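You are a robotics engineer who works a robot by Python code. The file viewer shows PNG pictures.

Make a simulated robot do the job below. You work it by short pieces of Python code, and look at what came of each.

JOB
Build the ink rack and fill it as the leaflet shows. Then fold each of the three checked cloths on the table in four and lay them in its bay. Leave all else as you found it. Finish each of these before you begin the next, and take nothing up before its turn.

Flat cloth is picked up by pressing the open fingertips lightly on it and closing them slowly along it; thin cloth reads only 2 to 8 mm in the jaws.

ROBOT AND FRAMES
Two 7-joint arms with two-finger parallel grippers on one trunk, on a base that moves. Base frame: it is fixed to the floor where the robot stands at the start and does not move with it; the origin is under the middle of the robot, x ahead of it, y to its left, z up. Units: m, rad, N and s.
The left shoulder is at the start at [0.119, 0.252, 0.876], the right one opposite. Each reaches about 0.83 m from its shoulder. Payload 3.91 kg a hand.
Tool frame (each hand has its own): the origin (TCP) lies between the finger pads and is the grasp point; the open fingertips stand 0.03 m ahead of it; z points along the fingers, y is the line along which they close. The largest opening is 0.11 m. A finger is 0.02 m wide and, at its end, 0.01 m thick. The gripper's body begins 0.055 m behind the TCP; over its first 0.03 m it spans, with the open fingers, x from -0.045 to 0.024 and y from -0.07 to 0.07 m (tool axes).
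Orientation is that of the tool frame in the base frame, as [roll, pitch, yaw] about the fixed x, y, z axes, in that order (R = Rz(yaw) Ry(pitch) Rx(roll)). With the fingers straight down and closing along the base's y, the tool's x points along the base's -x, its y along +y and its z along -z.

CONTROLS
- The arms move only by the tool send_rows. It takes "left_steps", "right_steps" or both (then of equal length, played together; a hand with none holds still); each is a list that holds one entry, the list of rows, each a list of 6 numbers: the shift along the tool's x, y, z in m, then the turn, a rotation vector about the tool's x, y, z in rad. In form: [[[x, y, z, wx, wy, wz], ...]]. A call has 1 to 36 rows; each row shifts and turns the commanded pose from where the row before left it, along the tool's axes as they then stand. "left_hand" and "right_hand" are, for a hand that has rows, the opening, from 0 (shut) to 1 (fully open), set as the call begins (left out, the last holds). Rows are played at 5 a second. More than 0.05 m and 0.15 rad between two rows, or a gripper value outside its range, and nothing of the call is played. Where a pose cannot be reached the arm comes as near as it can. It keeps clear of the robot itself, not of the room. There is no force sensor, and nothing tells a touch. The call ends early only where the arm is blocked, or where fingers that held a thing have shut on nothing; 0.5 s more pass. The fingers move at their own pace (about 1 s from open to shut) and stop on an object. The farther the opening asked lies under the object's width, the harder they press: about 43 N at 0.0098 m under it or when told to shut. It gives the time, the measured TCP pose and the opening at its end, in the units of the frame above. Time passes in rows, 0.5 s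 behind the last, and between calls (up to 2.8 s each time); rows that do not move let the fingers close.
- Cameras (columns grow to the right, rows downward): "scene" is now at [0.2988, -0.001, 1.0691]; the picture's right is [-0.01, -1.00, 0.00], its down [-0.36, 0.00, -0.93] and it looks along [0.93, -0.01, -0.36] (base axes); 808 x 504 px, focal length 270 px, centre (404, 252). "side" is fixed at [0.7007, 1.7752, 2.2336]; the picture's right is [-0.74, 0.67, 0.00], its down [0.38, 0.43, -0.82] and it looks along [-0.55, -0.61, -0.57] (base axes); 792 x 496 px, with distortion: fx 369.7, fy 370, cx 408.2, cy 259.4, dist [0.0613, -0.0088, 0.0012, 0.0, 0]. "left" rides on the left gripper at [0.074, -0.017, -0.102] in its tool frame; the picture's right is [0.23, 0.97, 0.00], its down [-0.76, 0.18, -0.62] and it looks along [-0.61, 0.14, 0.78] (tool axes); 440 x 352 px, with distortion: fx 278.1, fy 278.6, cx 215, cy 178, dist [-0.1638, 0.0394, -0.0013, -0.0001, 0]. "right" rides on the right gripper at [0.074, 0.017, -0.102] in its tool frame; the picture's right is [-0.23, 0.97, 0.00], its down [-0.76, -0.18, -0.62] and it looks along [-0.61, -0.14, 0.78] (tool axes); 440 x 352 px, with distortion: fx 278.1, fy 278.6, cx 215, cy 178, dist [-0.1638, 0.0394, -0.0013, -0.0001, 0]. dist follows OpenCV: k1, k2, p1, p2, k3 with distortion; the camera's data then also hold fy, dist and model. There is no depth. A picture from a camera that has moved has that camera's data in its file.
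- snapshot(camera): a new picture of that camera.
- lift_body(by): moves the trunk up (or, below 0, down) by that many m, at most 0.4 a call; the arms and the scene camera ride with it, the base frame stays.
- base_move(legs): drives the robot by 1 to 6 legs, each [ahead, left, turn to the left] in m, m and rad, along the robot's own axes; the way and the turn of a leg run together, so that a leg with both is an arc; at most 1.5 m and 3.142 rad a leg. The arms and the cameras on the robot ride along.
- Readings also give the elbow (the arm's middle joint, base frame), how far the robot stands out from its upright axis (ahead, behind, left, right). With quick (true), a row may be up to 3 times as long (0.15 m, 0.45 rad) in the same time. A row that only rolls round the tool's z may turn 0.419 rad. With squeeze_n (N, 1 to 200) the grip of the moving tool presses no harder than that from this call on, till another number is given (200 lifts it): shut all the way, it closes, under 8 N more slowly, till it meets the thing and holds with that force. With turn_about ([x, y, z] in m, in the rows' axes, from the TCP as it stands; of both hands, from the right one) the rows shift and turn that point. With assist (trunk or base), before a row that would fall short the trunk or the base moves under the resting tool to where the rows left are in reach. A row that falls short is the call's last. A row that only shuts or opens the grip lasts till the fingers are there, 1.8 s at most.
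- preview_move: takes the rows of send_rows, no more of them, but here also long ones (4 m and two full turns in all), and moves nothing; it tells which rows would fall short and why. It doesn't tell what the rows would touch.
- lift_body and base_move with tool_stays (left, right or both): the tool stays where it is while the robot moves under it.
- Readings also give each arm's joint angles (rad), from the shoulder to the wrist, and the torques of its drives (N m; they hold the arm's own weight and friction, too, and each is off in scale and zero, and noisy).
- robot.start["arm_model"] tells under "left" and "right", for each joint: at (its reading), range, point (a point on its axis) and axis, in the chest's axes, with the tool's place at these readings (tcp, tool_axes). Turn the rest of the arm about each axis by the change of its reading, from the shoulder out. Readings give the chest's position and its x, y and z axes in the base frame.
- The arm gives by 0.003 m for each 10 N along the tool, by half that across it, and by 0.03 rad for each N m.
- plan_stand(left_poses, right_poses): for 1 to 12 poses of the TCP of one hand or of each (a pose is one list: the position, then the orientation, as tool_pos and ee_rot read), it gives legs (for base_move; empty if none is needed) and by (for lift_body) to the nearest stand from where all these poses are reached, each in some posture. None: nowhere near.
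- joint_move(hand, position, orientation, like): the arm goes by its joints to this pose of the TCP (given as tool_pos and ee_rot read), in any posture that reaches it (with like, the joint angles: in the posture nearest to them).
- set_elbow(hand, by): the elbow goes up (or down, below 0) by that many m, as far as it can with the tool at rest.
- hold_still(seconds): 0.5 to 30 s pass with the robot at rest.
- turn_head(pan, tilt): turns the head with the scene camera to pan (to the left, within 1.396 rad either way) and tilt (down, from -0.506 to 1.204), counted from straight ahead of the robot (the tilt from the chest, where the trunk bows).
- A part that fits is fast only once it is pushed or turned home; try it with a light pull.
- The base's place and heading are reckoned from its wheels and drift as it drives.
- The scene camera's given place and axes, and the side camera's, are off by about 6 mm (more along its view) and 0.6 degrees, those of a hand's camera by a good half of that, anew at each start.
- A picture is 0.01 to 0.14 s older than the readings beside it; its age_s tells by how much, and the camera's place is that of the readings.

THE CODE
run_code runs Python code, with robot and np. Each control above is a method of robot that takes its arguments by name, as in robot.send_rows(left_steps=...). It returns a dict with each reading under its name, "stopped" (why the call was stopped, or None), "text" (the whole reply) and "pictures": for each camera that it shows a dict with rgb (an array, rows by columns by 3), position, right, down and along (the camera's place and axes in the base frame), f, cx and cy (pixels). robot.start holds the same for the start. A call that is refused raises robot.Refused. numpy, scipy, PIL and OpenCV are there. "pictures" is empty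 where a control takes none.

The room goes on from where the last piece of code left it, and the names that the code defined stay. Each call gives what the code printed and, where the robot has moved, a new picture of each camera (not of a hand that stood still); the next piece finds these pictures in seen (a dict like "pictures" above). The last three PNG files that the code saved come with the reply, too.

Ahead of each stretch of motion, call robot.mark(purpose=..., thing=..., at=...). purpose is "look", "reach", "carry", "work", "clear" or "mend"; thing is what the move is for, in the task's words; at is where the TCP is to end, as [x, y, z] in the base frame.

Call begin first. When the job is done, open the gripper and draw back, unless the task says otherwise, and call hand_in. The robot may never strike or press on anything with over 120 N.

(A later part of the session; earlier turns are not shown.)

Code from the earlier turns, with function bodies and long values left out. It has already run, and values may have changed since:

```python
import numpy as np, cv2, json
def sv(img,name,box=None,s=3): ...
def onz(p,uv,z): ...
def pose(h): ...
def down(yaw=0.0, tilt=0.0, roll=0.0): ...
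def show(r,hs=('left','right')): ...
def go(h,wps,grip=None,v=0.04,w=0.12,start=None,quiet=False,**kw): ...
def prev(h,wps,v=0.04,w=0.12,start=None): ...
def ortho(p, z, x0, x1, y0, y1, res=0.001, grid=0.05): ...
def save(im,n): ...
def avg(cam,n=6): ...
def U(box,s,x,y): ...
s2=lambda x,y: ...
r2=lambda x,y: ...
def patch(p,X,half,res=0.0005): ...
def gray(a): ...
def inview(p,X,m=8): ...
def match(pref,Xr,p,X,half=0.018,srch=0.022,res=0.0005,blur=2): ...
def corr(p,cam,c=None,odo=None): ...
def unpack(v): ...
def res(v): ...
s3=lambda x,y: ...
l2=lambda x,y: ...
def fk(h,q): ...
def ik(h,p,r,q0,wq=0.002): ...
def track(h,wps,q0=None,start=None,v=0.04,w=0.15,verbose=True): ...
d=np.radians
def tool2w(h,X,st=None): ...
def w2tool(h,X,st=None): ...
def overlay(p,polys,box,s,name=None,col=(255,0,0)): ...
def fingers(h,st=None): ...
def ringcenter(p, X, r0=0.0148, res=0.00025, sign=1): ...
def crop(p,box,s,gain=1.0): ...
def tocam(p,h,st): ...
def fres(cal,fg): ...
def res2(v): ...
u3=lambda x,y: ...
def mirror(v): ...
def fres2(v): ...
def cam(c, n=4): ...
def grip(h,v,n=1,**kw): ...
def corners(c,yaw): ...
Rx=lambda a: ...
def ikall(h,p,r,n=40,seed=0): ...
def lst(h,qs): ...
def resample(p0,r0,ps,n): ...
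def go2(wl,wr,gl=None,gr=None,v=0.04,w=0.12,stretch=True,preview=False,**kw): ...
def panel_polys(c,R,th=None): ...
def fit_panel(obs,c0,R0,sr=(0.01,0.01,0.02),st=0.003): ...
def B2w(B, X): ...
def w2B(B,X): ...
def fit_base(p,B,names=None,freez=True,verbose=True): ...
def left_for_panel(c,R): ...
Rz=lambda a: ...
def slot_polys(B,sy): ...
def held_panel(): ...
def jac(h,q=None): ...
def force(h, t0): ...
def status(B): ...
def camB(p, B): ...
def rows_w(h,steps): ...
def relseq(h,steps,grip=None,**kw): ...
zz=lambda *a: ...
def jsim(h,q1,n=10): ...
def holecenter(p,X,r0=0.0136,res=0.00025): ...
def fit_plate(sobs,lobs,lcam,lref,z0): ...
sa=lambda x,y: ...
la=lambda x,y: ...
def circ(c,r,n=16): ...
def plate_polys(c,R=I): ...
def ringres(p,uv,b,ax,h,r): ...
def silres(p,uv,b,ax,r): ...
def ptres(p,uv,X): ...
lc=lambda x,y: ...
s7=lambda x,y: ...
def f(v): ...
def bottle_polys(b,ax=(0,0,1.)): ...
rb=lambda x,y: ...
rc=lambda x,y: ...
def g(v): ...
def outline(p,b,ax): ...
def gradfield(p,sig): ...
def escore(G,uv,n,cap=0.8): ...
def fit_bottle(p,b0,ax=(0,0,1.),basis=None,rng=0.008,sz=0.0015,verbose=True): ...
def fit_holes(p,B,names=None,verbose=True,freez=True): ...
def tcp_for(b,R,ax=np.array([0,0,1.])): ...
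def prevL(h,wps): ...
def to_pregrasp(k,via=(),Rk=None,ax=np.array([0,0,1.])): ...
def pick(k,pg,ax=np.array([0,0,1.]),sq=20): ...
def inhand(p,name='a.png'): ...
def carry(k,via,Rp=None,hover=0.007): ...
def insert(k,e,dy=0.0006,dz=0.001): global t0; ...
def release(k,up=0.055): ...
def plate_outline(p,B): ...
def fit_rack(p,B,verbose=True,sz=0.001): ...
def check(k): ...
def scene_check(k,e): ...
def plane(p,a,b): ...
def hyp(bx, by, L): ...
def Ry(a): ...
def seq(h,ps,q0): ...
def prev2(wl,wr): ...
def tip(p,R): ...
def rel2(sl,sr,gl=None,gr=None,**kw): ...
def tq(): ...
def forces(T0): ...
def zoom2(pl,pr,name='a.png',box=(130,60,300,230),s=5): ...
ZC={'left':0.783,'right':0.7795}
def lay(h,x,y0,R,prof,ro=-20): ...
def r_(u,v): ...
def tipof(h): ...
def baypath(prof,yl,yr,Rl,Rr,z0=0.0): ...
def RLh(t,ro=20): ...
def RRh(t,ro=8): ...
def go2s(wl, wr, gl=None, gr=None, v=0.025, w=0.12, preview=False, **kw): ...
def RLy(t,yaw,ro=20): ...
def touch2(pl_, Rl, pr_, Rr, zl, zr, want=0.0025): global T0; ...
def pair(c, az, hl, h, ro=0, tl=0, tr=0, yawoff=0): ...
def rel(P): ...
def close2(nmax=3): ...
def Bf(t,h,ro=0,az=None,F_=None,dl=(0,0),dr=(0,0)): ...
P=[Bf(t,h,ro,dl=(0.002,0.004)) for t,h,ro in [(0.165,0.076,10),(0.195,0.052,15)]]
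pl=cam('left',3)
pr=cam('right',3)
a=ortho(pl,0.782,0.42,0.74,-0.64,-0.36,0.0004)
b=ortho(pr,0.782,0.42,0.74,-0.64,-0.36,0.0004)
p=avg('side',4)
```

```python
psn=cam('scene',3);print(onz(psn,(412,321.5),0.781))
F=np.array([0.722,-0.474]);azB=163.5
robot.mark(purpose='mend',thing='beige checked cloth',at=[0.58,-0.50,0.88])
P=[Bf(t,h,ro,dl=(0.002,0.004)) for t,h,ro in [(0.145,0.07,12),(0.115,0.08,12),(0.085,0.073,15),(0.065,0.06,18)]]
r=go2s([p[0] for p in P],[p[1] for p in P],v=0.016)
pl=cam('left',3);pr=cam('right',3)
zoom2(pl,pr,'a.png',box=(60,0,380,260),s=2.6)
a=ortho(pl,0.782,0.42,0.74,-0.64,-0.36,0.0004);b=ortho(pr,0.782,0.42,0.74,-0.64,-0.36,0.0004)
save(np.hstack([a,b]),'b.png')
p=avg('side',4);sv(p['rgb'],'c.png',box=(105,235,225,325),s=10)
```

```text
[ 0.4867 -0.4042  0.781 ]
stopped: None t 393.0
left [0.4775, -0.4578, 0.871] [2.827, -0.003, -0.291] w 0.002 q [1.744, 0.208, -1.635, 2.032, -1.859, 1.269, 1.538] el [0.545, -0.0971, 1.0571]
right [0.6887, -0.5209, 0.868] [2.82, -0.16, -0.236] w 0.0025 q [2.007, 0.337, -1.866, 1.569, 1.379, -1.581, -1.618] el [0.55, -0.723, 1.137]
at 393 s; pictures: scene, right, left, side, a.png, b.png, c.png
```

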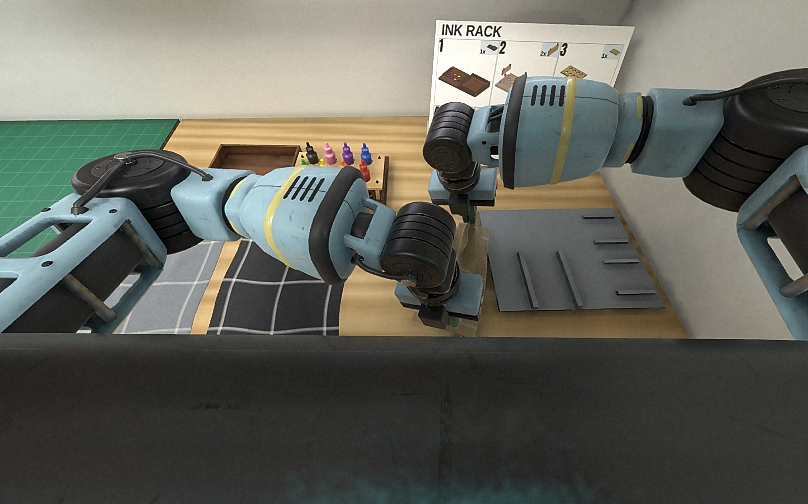

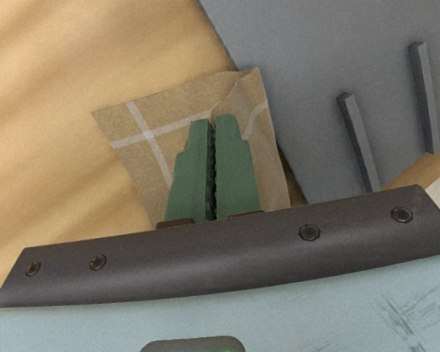

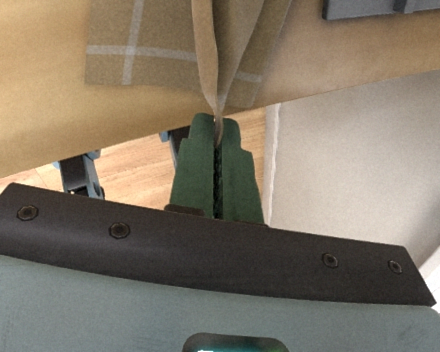

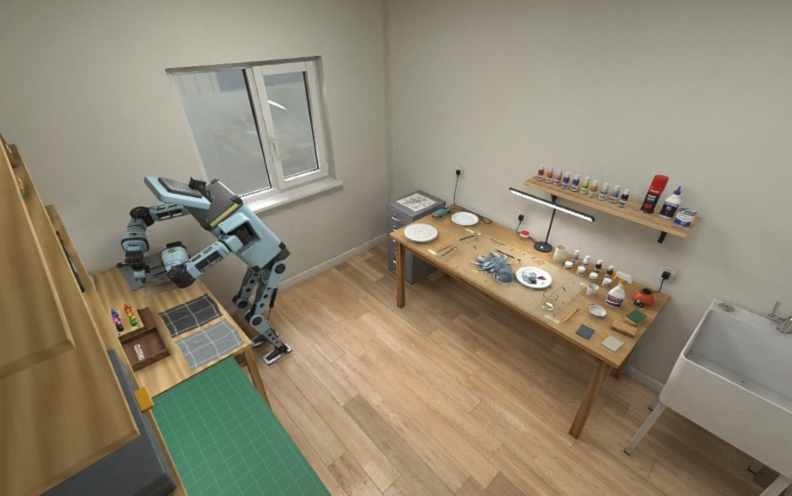

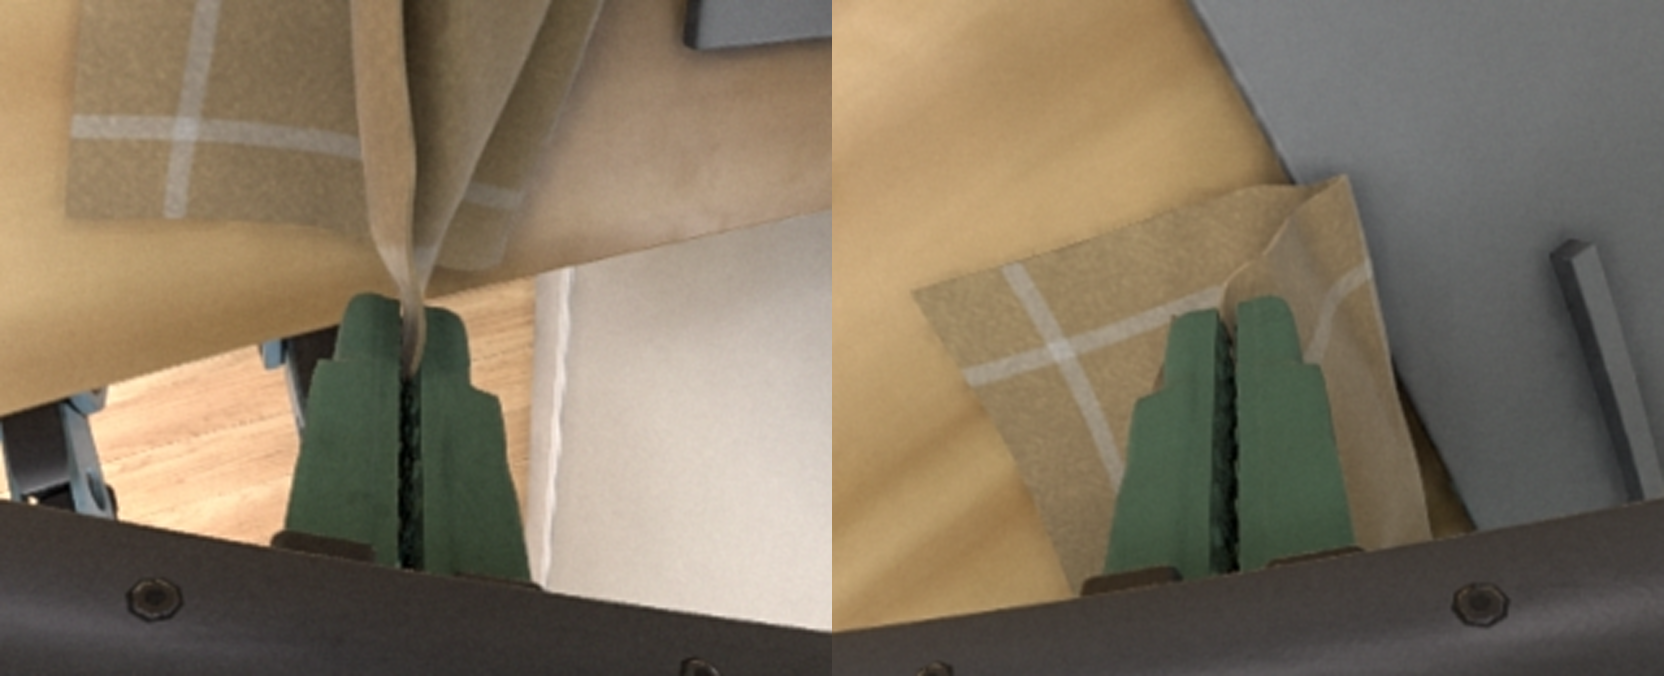

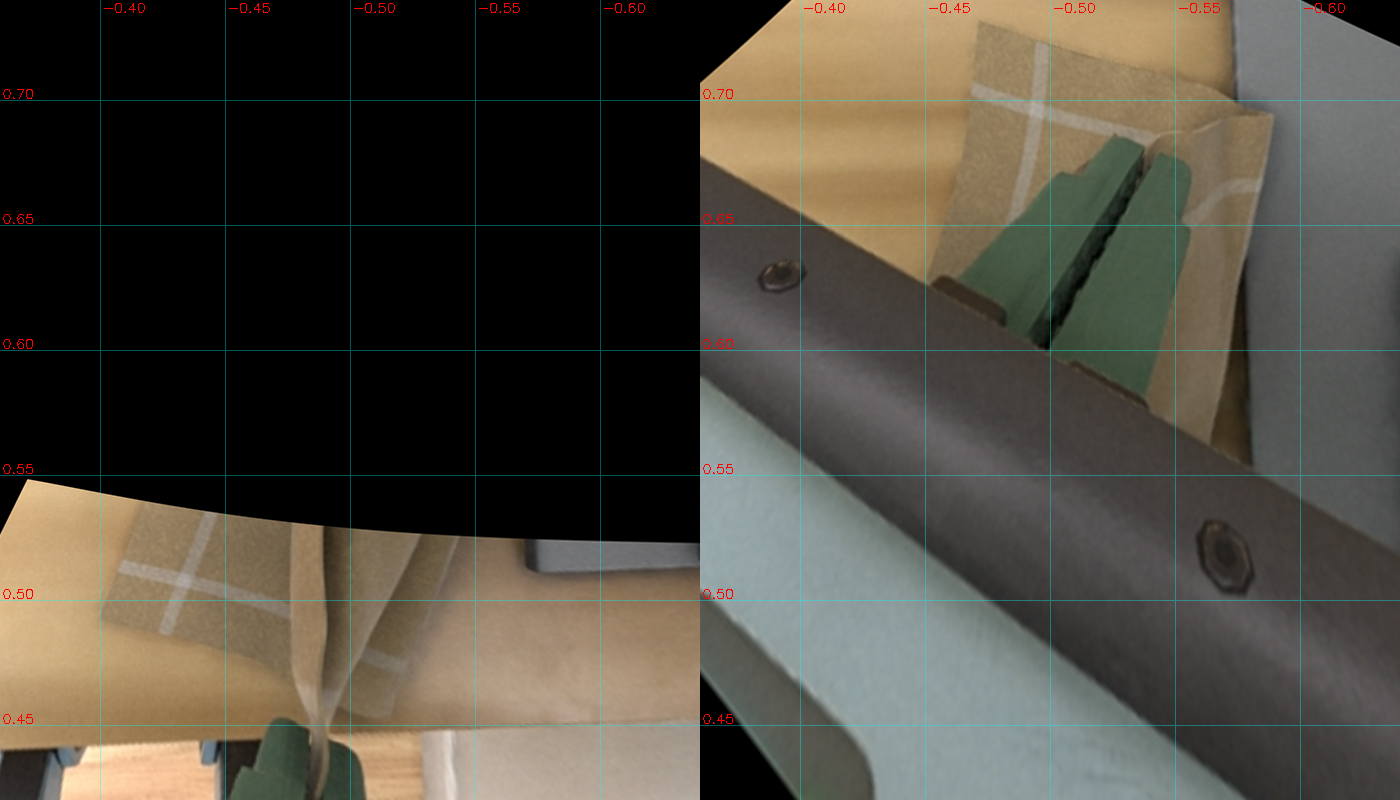

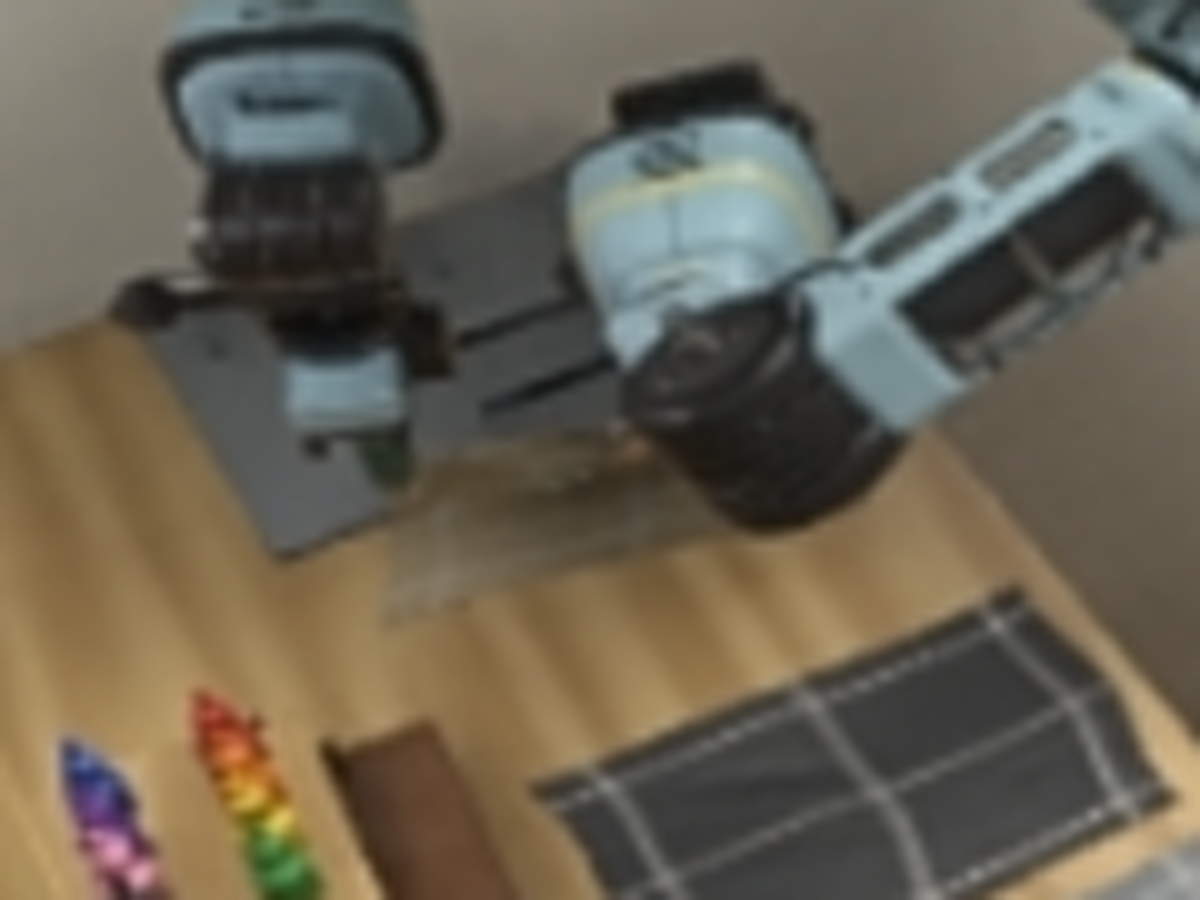

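```python
F=np.array([0.7285,-0.471]);azB=163.4
robot.mark(purpose='mend',thing='beige checked cloth',at=[0.60,-0.46,0.82])
P=[Bf(t,h,ro,dl=(0.002,0.004)) for t,h,ro in [(0.044,0.037,20),(0.031,0.011,20)]]
r=go2s([p[0] for p in P],[p[1] for p in P],v=0.013)
pl=cam('left',3);pr=cam('right',3)
zoom2(pl,pr,'a.png',box=(110,0,430,260),s=2.6)
a=ortho(pl,0.784,0.42,0.76,-0.64,-0.36,0.0004);b=ortho(pr,0.784,0.42,0.76,-0.64,-0.36,0.0004)
save(np.hstack([a,b]),'b.png')
psn=cam('scene',3);sv(psn['rgb'],'c.png',box=(370,200,530,340),s=7)
```

```text
stopped: None t 395.1
left [0.4941, -0.4229, 0.8222] [2.798, -0.002, -0.291] w 0.002 q [1.658, 0.337, -1.688, 2.018, -1.929, 1.173, 1.41] el [0.5281, -0.055, 1.0309]
right [0.7031, -0.4859, 0.8184] [2.791, -0.166, -0.223] w 0.0025 q [1.923, 0.175, -1.916, 1.351, 1.349, -1.529, -1.649] el [0.5569, -0.671, 1.107]
at 395 s; pictures: scene, right, left, side, a.png, b.png, c.png
```

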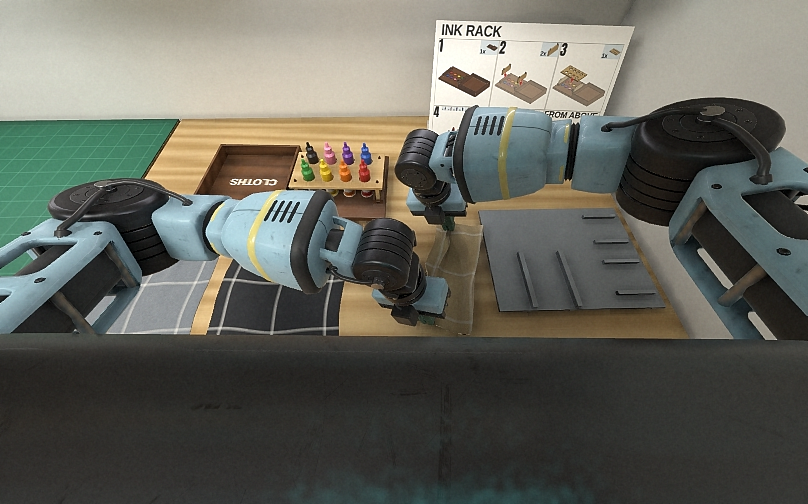

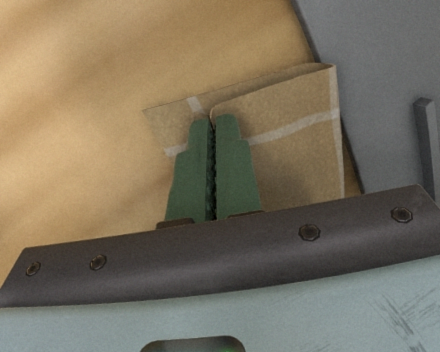

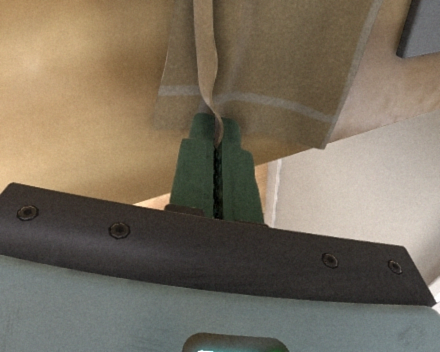

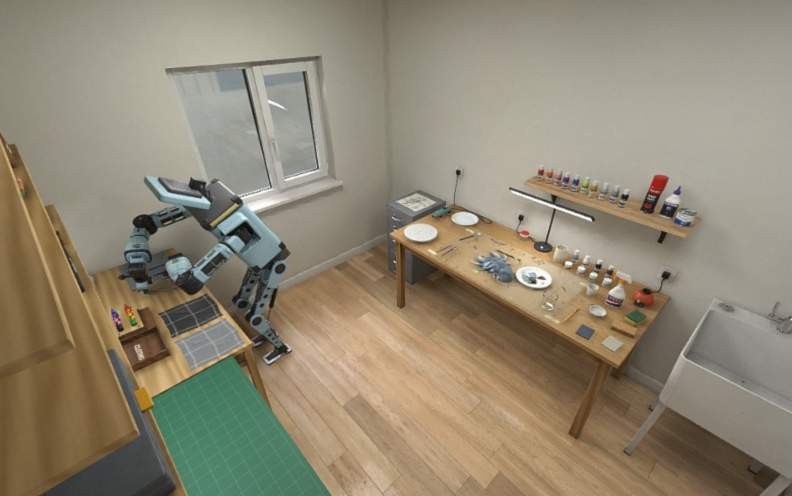

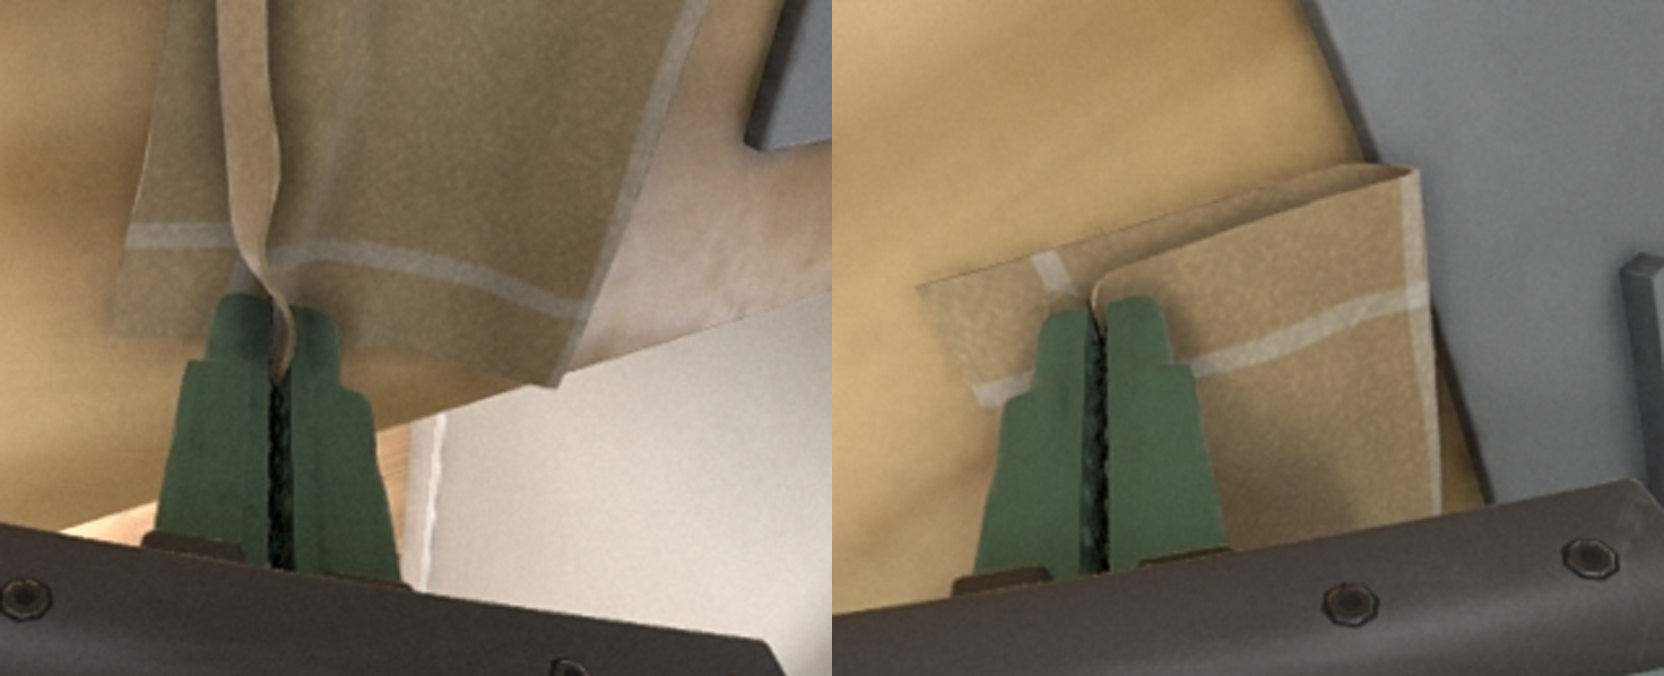

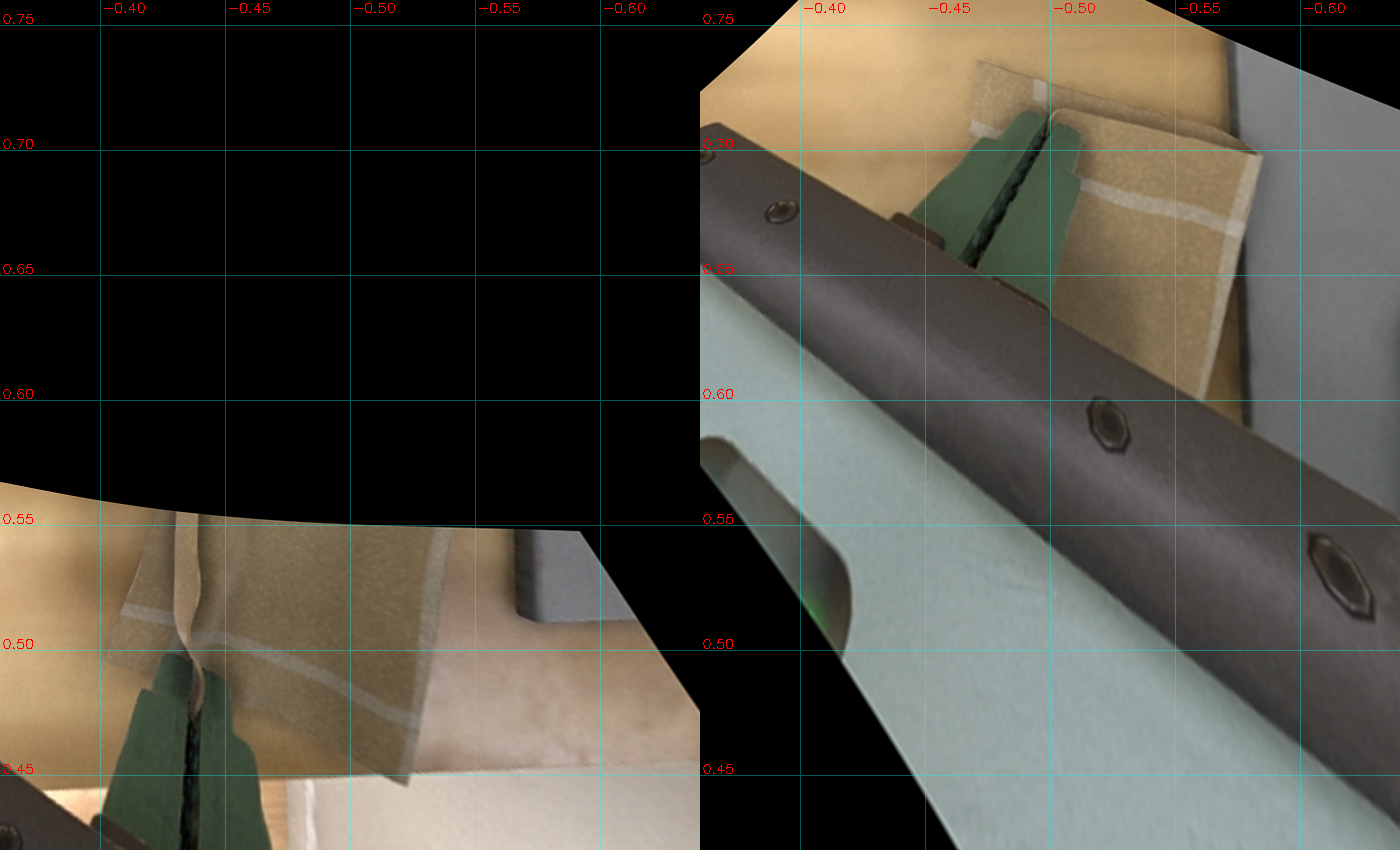

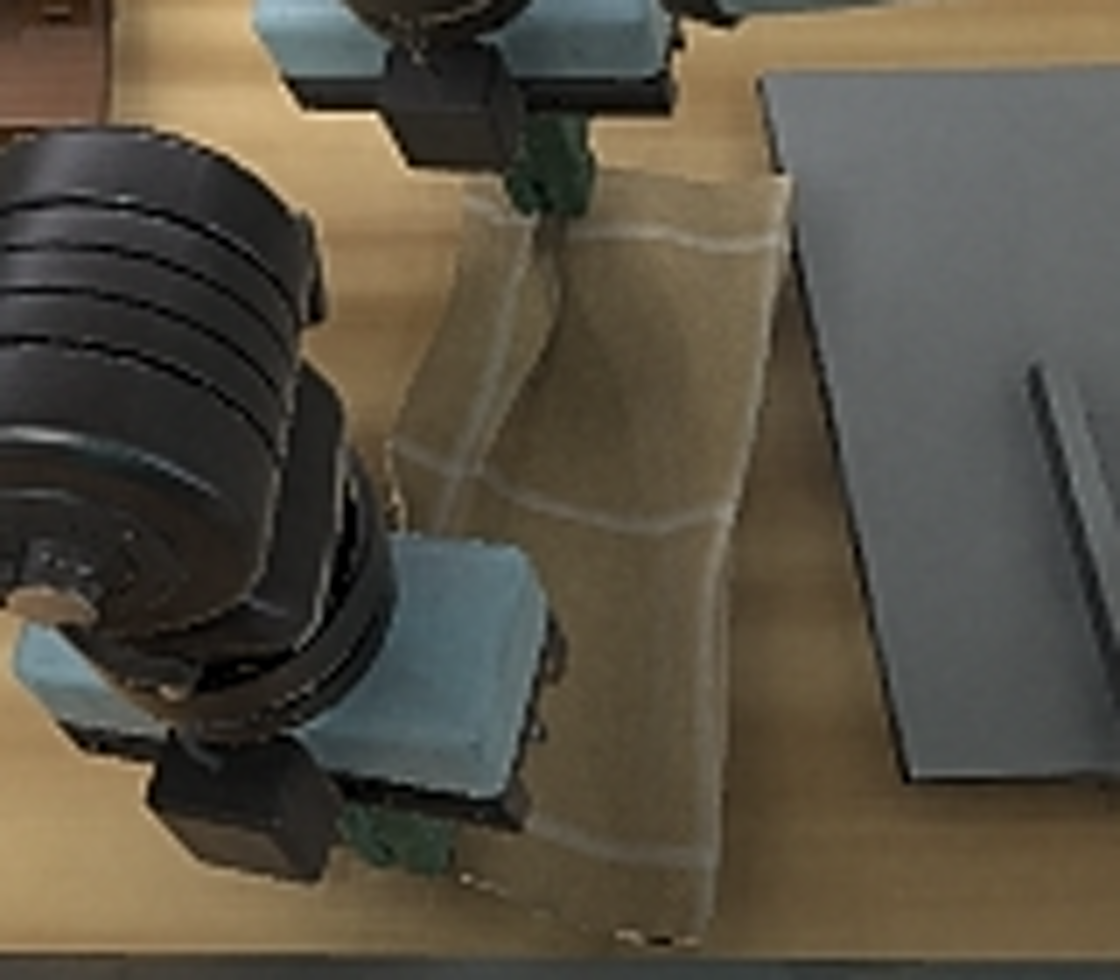

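```python
robot.mark(purpose='clear',thing='beige checked cloth',at=[0.61,-0.41,0.87])
rel2([[0,0,0]],[[0,0,0]],0.17,0.17)
P=[Bf(t,h,ro,dl=(0.002,0.004)) for t,h,ro in [(0.012,0.011,14),(-0.012,0.013,8),(-0.022,0.04,4),(0.0,0.075,0)]]
r=go2s([p[0] for p in P],[p[1] for p in P],v=0.016)
pl=cam('left',3);pr=cam('right',3)
zoom2(pl,pr,'a.png',box=(110,0,430,260),s=2.6)
a=ortho(pl,0.784,0.42,0.76,-0.64,-0.36,0.0004);b=ortho(pr,0.784,0.42,0.76,-0.64,-0.36,0.0004)
save(np.hstack([a,b]),'b.png')
psn=cam('scene',3);sv(psn['rgb'],'c.png',box=(370,200,530,340),s=7)
```

```text
stopped: None t 395.7
left [0.4941, -0.4227, 0.8229] [2.796, 0.005, -0.292] w 0.0188 q [1.658, 0.337, -1.684, 2.014, -1.916, 1.173, 1.403] el [0.5281, -0.055, 1.0309]
right [0.7031, -0.4859, 0.8183] [2.791, -0.166, -0.223] w 0.0185 q [1.923, 0.176, -1.916, 1.353, 1.347, -1.529, -1.651] el [0.5569, -0.671, 1.107]
stopped: None t 398.0
left [0.4996, -0.402, 0.888] [3.14, -0.007, -0.288] w 0.0188 q [1.873, 0.202, -1.67, 2.04, -1.763, 1.52, 1.56] el [0.5539, -0.0981, 1.0991]
right [0.7104, -0.4655, 0.8832] [3.136, -0.176, -0.29] w 0.0185 q [1.984, 0.353, -1.763, 1.571, 1.36, -1.367, -1.59] el [0.5479, -0.7279, 1.133]
at 398 s; pictures: scene, right, left, side, a.png, b.png, c.png
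```

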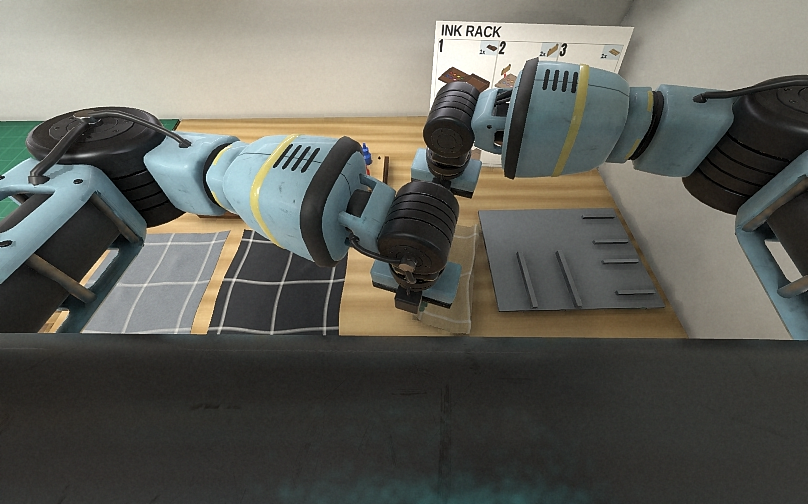

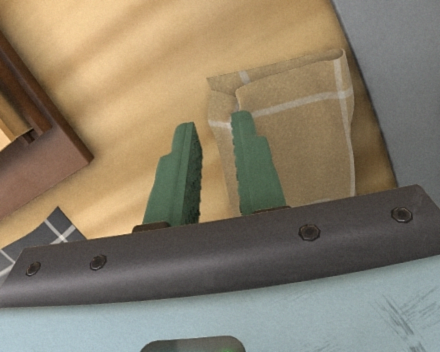

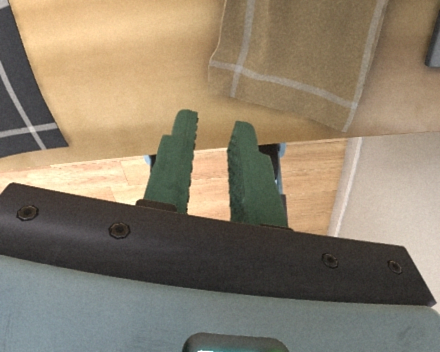

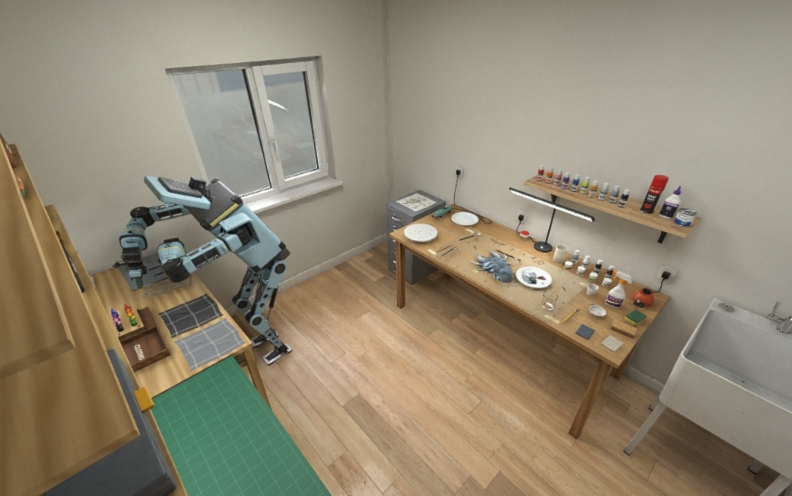

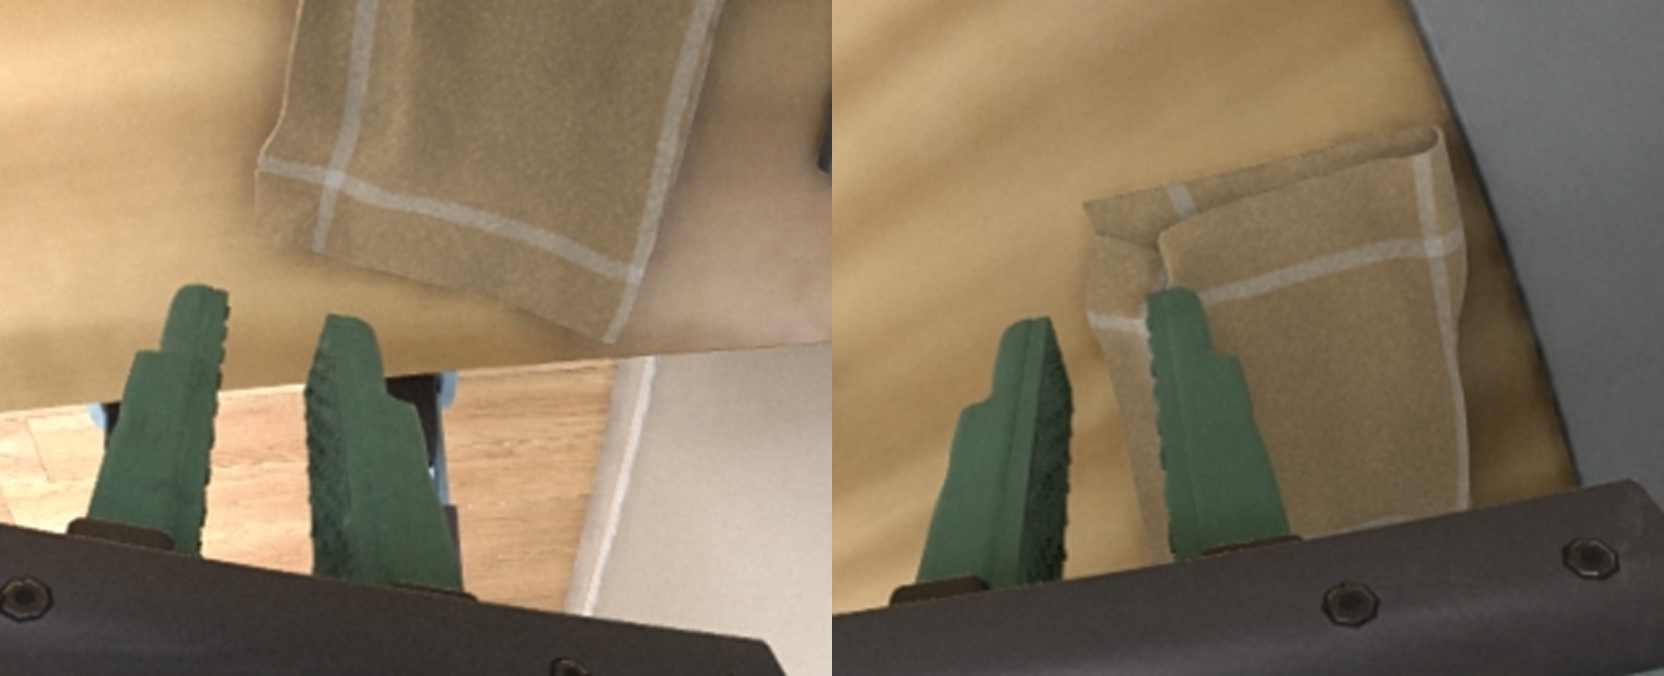

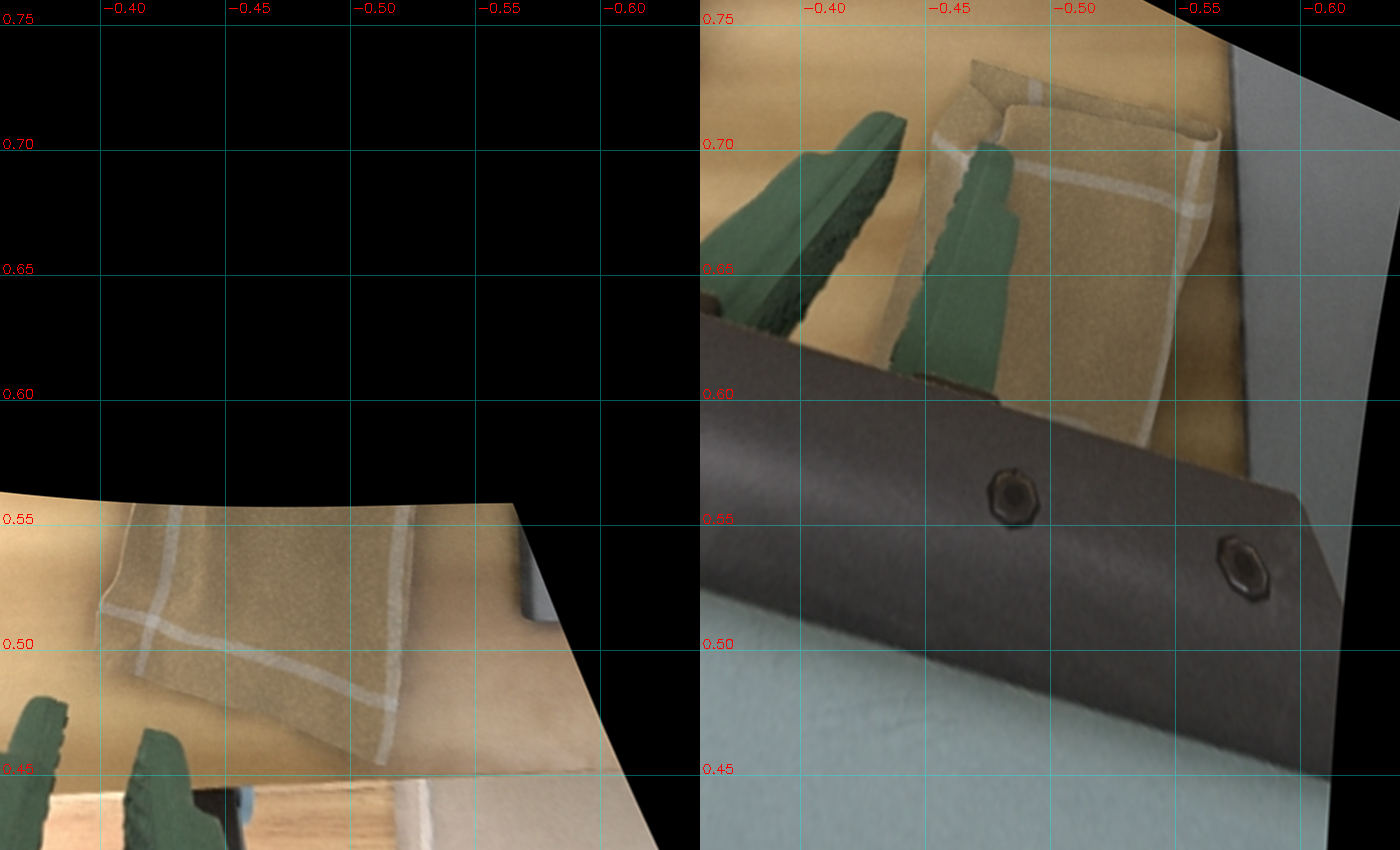

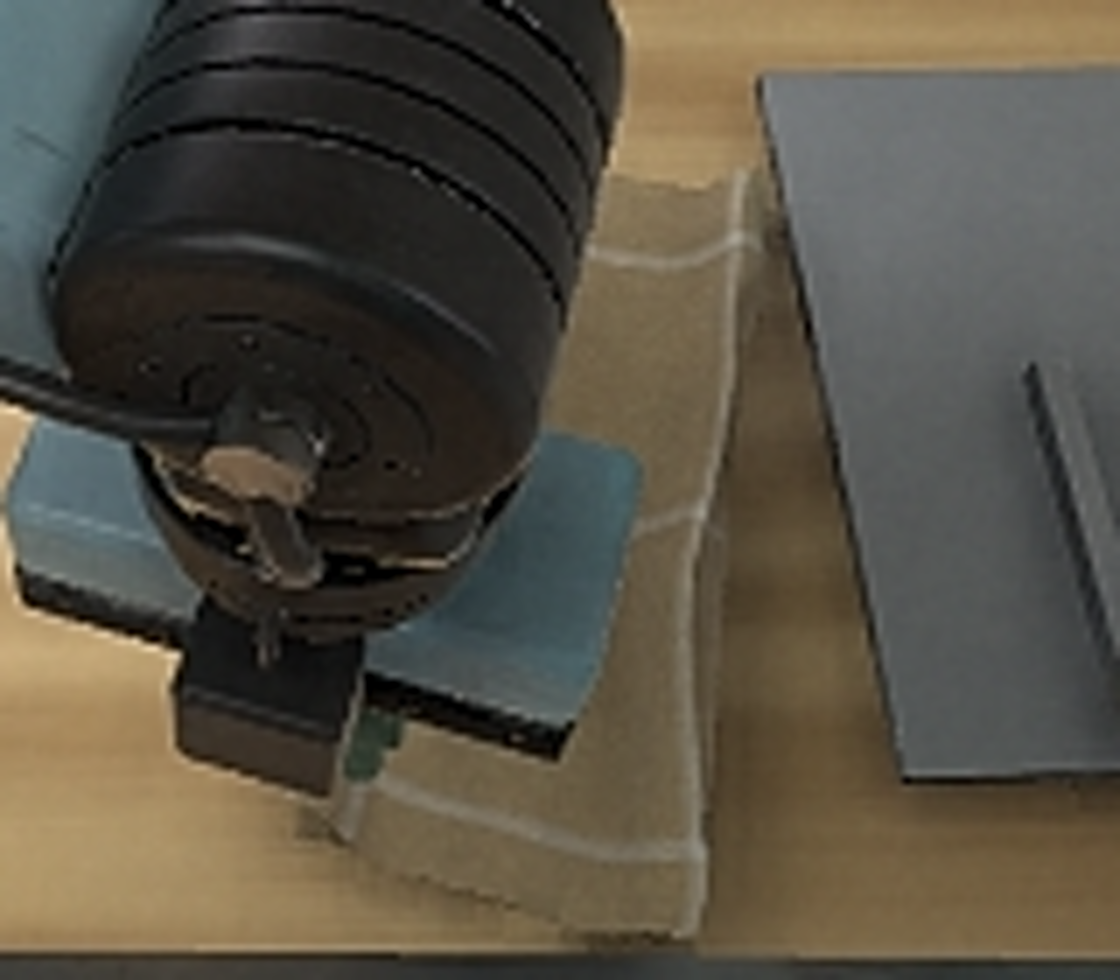

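```python
print(down(d(253.4),d(4)).apply([0,0,1]),down(d(253.4),d(4)).apply([1,0,0]),down(d(73.4),d(4)).apply([0,0,1]))
LEAN=4
RL2=down(d(253.4),d(LEAN));RR2=down(d(73.4),d(LEAN))
pL=np.array([0.612,-0.447]);pR=np.array([0.586,-0.533])
wl=[];wr=[]
for s,sep,pr_,h in [(0.33,0.19,(0.675,-0.495),0.08),(0.66,0.16,(0.63,-0.525),0.08),(0.92,0.122,(0.596,-0.535),0.07)]:
    az=163.4-90*s;q=np.array(pr_)+sep*np.array([np.cos(d(az)),np.sin(d(az))])
    wl.append(tip([*q,ZC['left']+h],down(d(163.4+90*s),d(LEAN*s))));wr.append(tip([*pr_,ZC['right']+h],down(d(163.4-90*s),d(-10+(10+LEAN)*s))))
wl.append(tip([*pL,ZC['left']+0.045],RL2));wr.append(tip([*pR,ZC['right']+0.045],RR2))
r=go2s(wl,wr,v=0.025,w=0.14,preview=True)
```

```text
[-0.0199 -0.0668 -0.9976] [ 0.285   0.956  -0.0698] [ 0.0199  0.0668 -0.9976]
13 every row is in reach
at 398 s; pictures: scene, side
```

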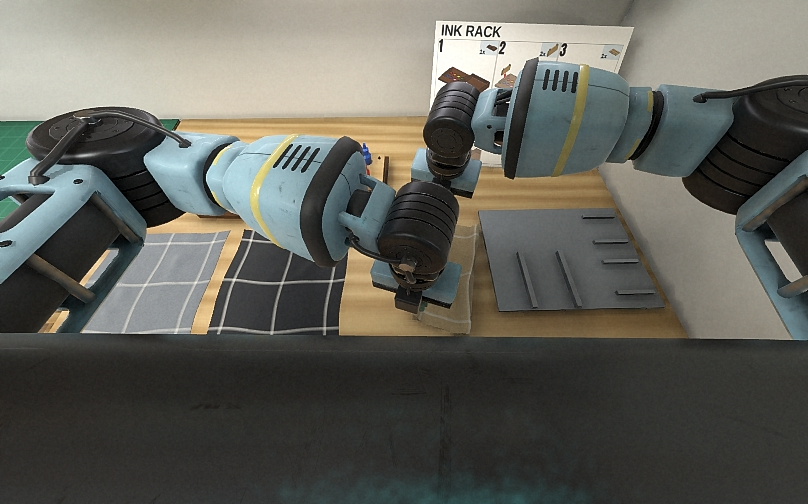

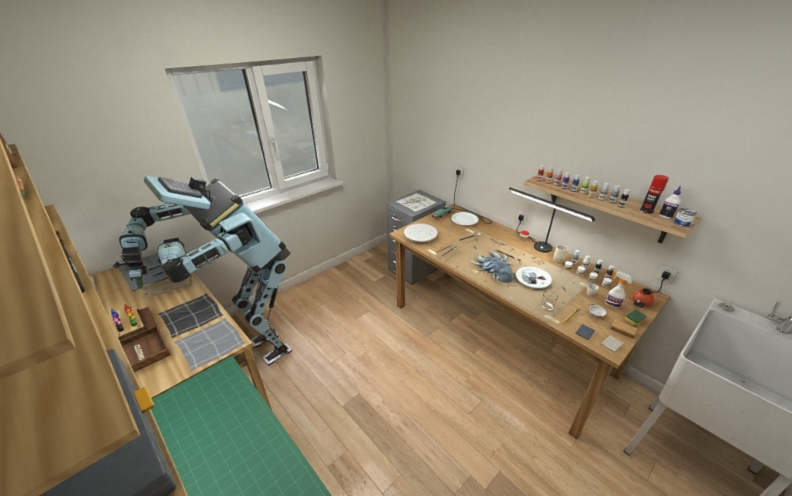

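```python
robot.mark(purpose='reach',thing='beige checked cloth',at=[0.60,-0.49,0.856])
r=go2s(wl,wr,0.06/0.11,0.06/0.11,v=0.025,w=0.14)
pl=cam('left',3);pr=cam('right',3)
zoom2(pl,pr,'a.png',box=(0,0,440,260),s=2)
a=ortho(pl,0.785,0.44,0.76,-0.62,-0.36,0.0004);b=ortho(pr,0.785,0.44,0.76,-0.62,-0.36,0.0004)
save(np.hstack([a,b]),'b.png')
psn=cam('scene',3);sv(psn['rgb'],'c.png',box=(350,130,580,340),s=5)
```

```text
stopped: None t 401.0
left [0.6129, -0.4447, 0.8569] [-3.138, 0.072, 1.285] w 0.0599 q [1.78, 0.105, -1.59, 1.543, -1.775, 1.457, 2.73] el [0.5509, -0.1319, 1.069]
right [0.5853, -0.5351, 0.8546] [3.138, 0.071, -1.868] w 0.0599 q [1.838, 0.723, -1.693, 2.059, 1.332, -1.351, 0.089] el [0.491, -0.838, 1.096]
at 401 s; pictures: scene, right, left, side, a.png, b.png, c.png
```

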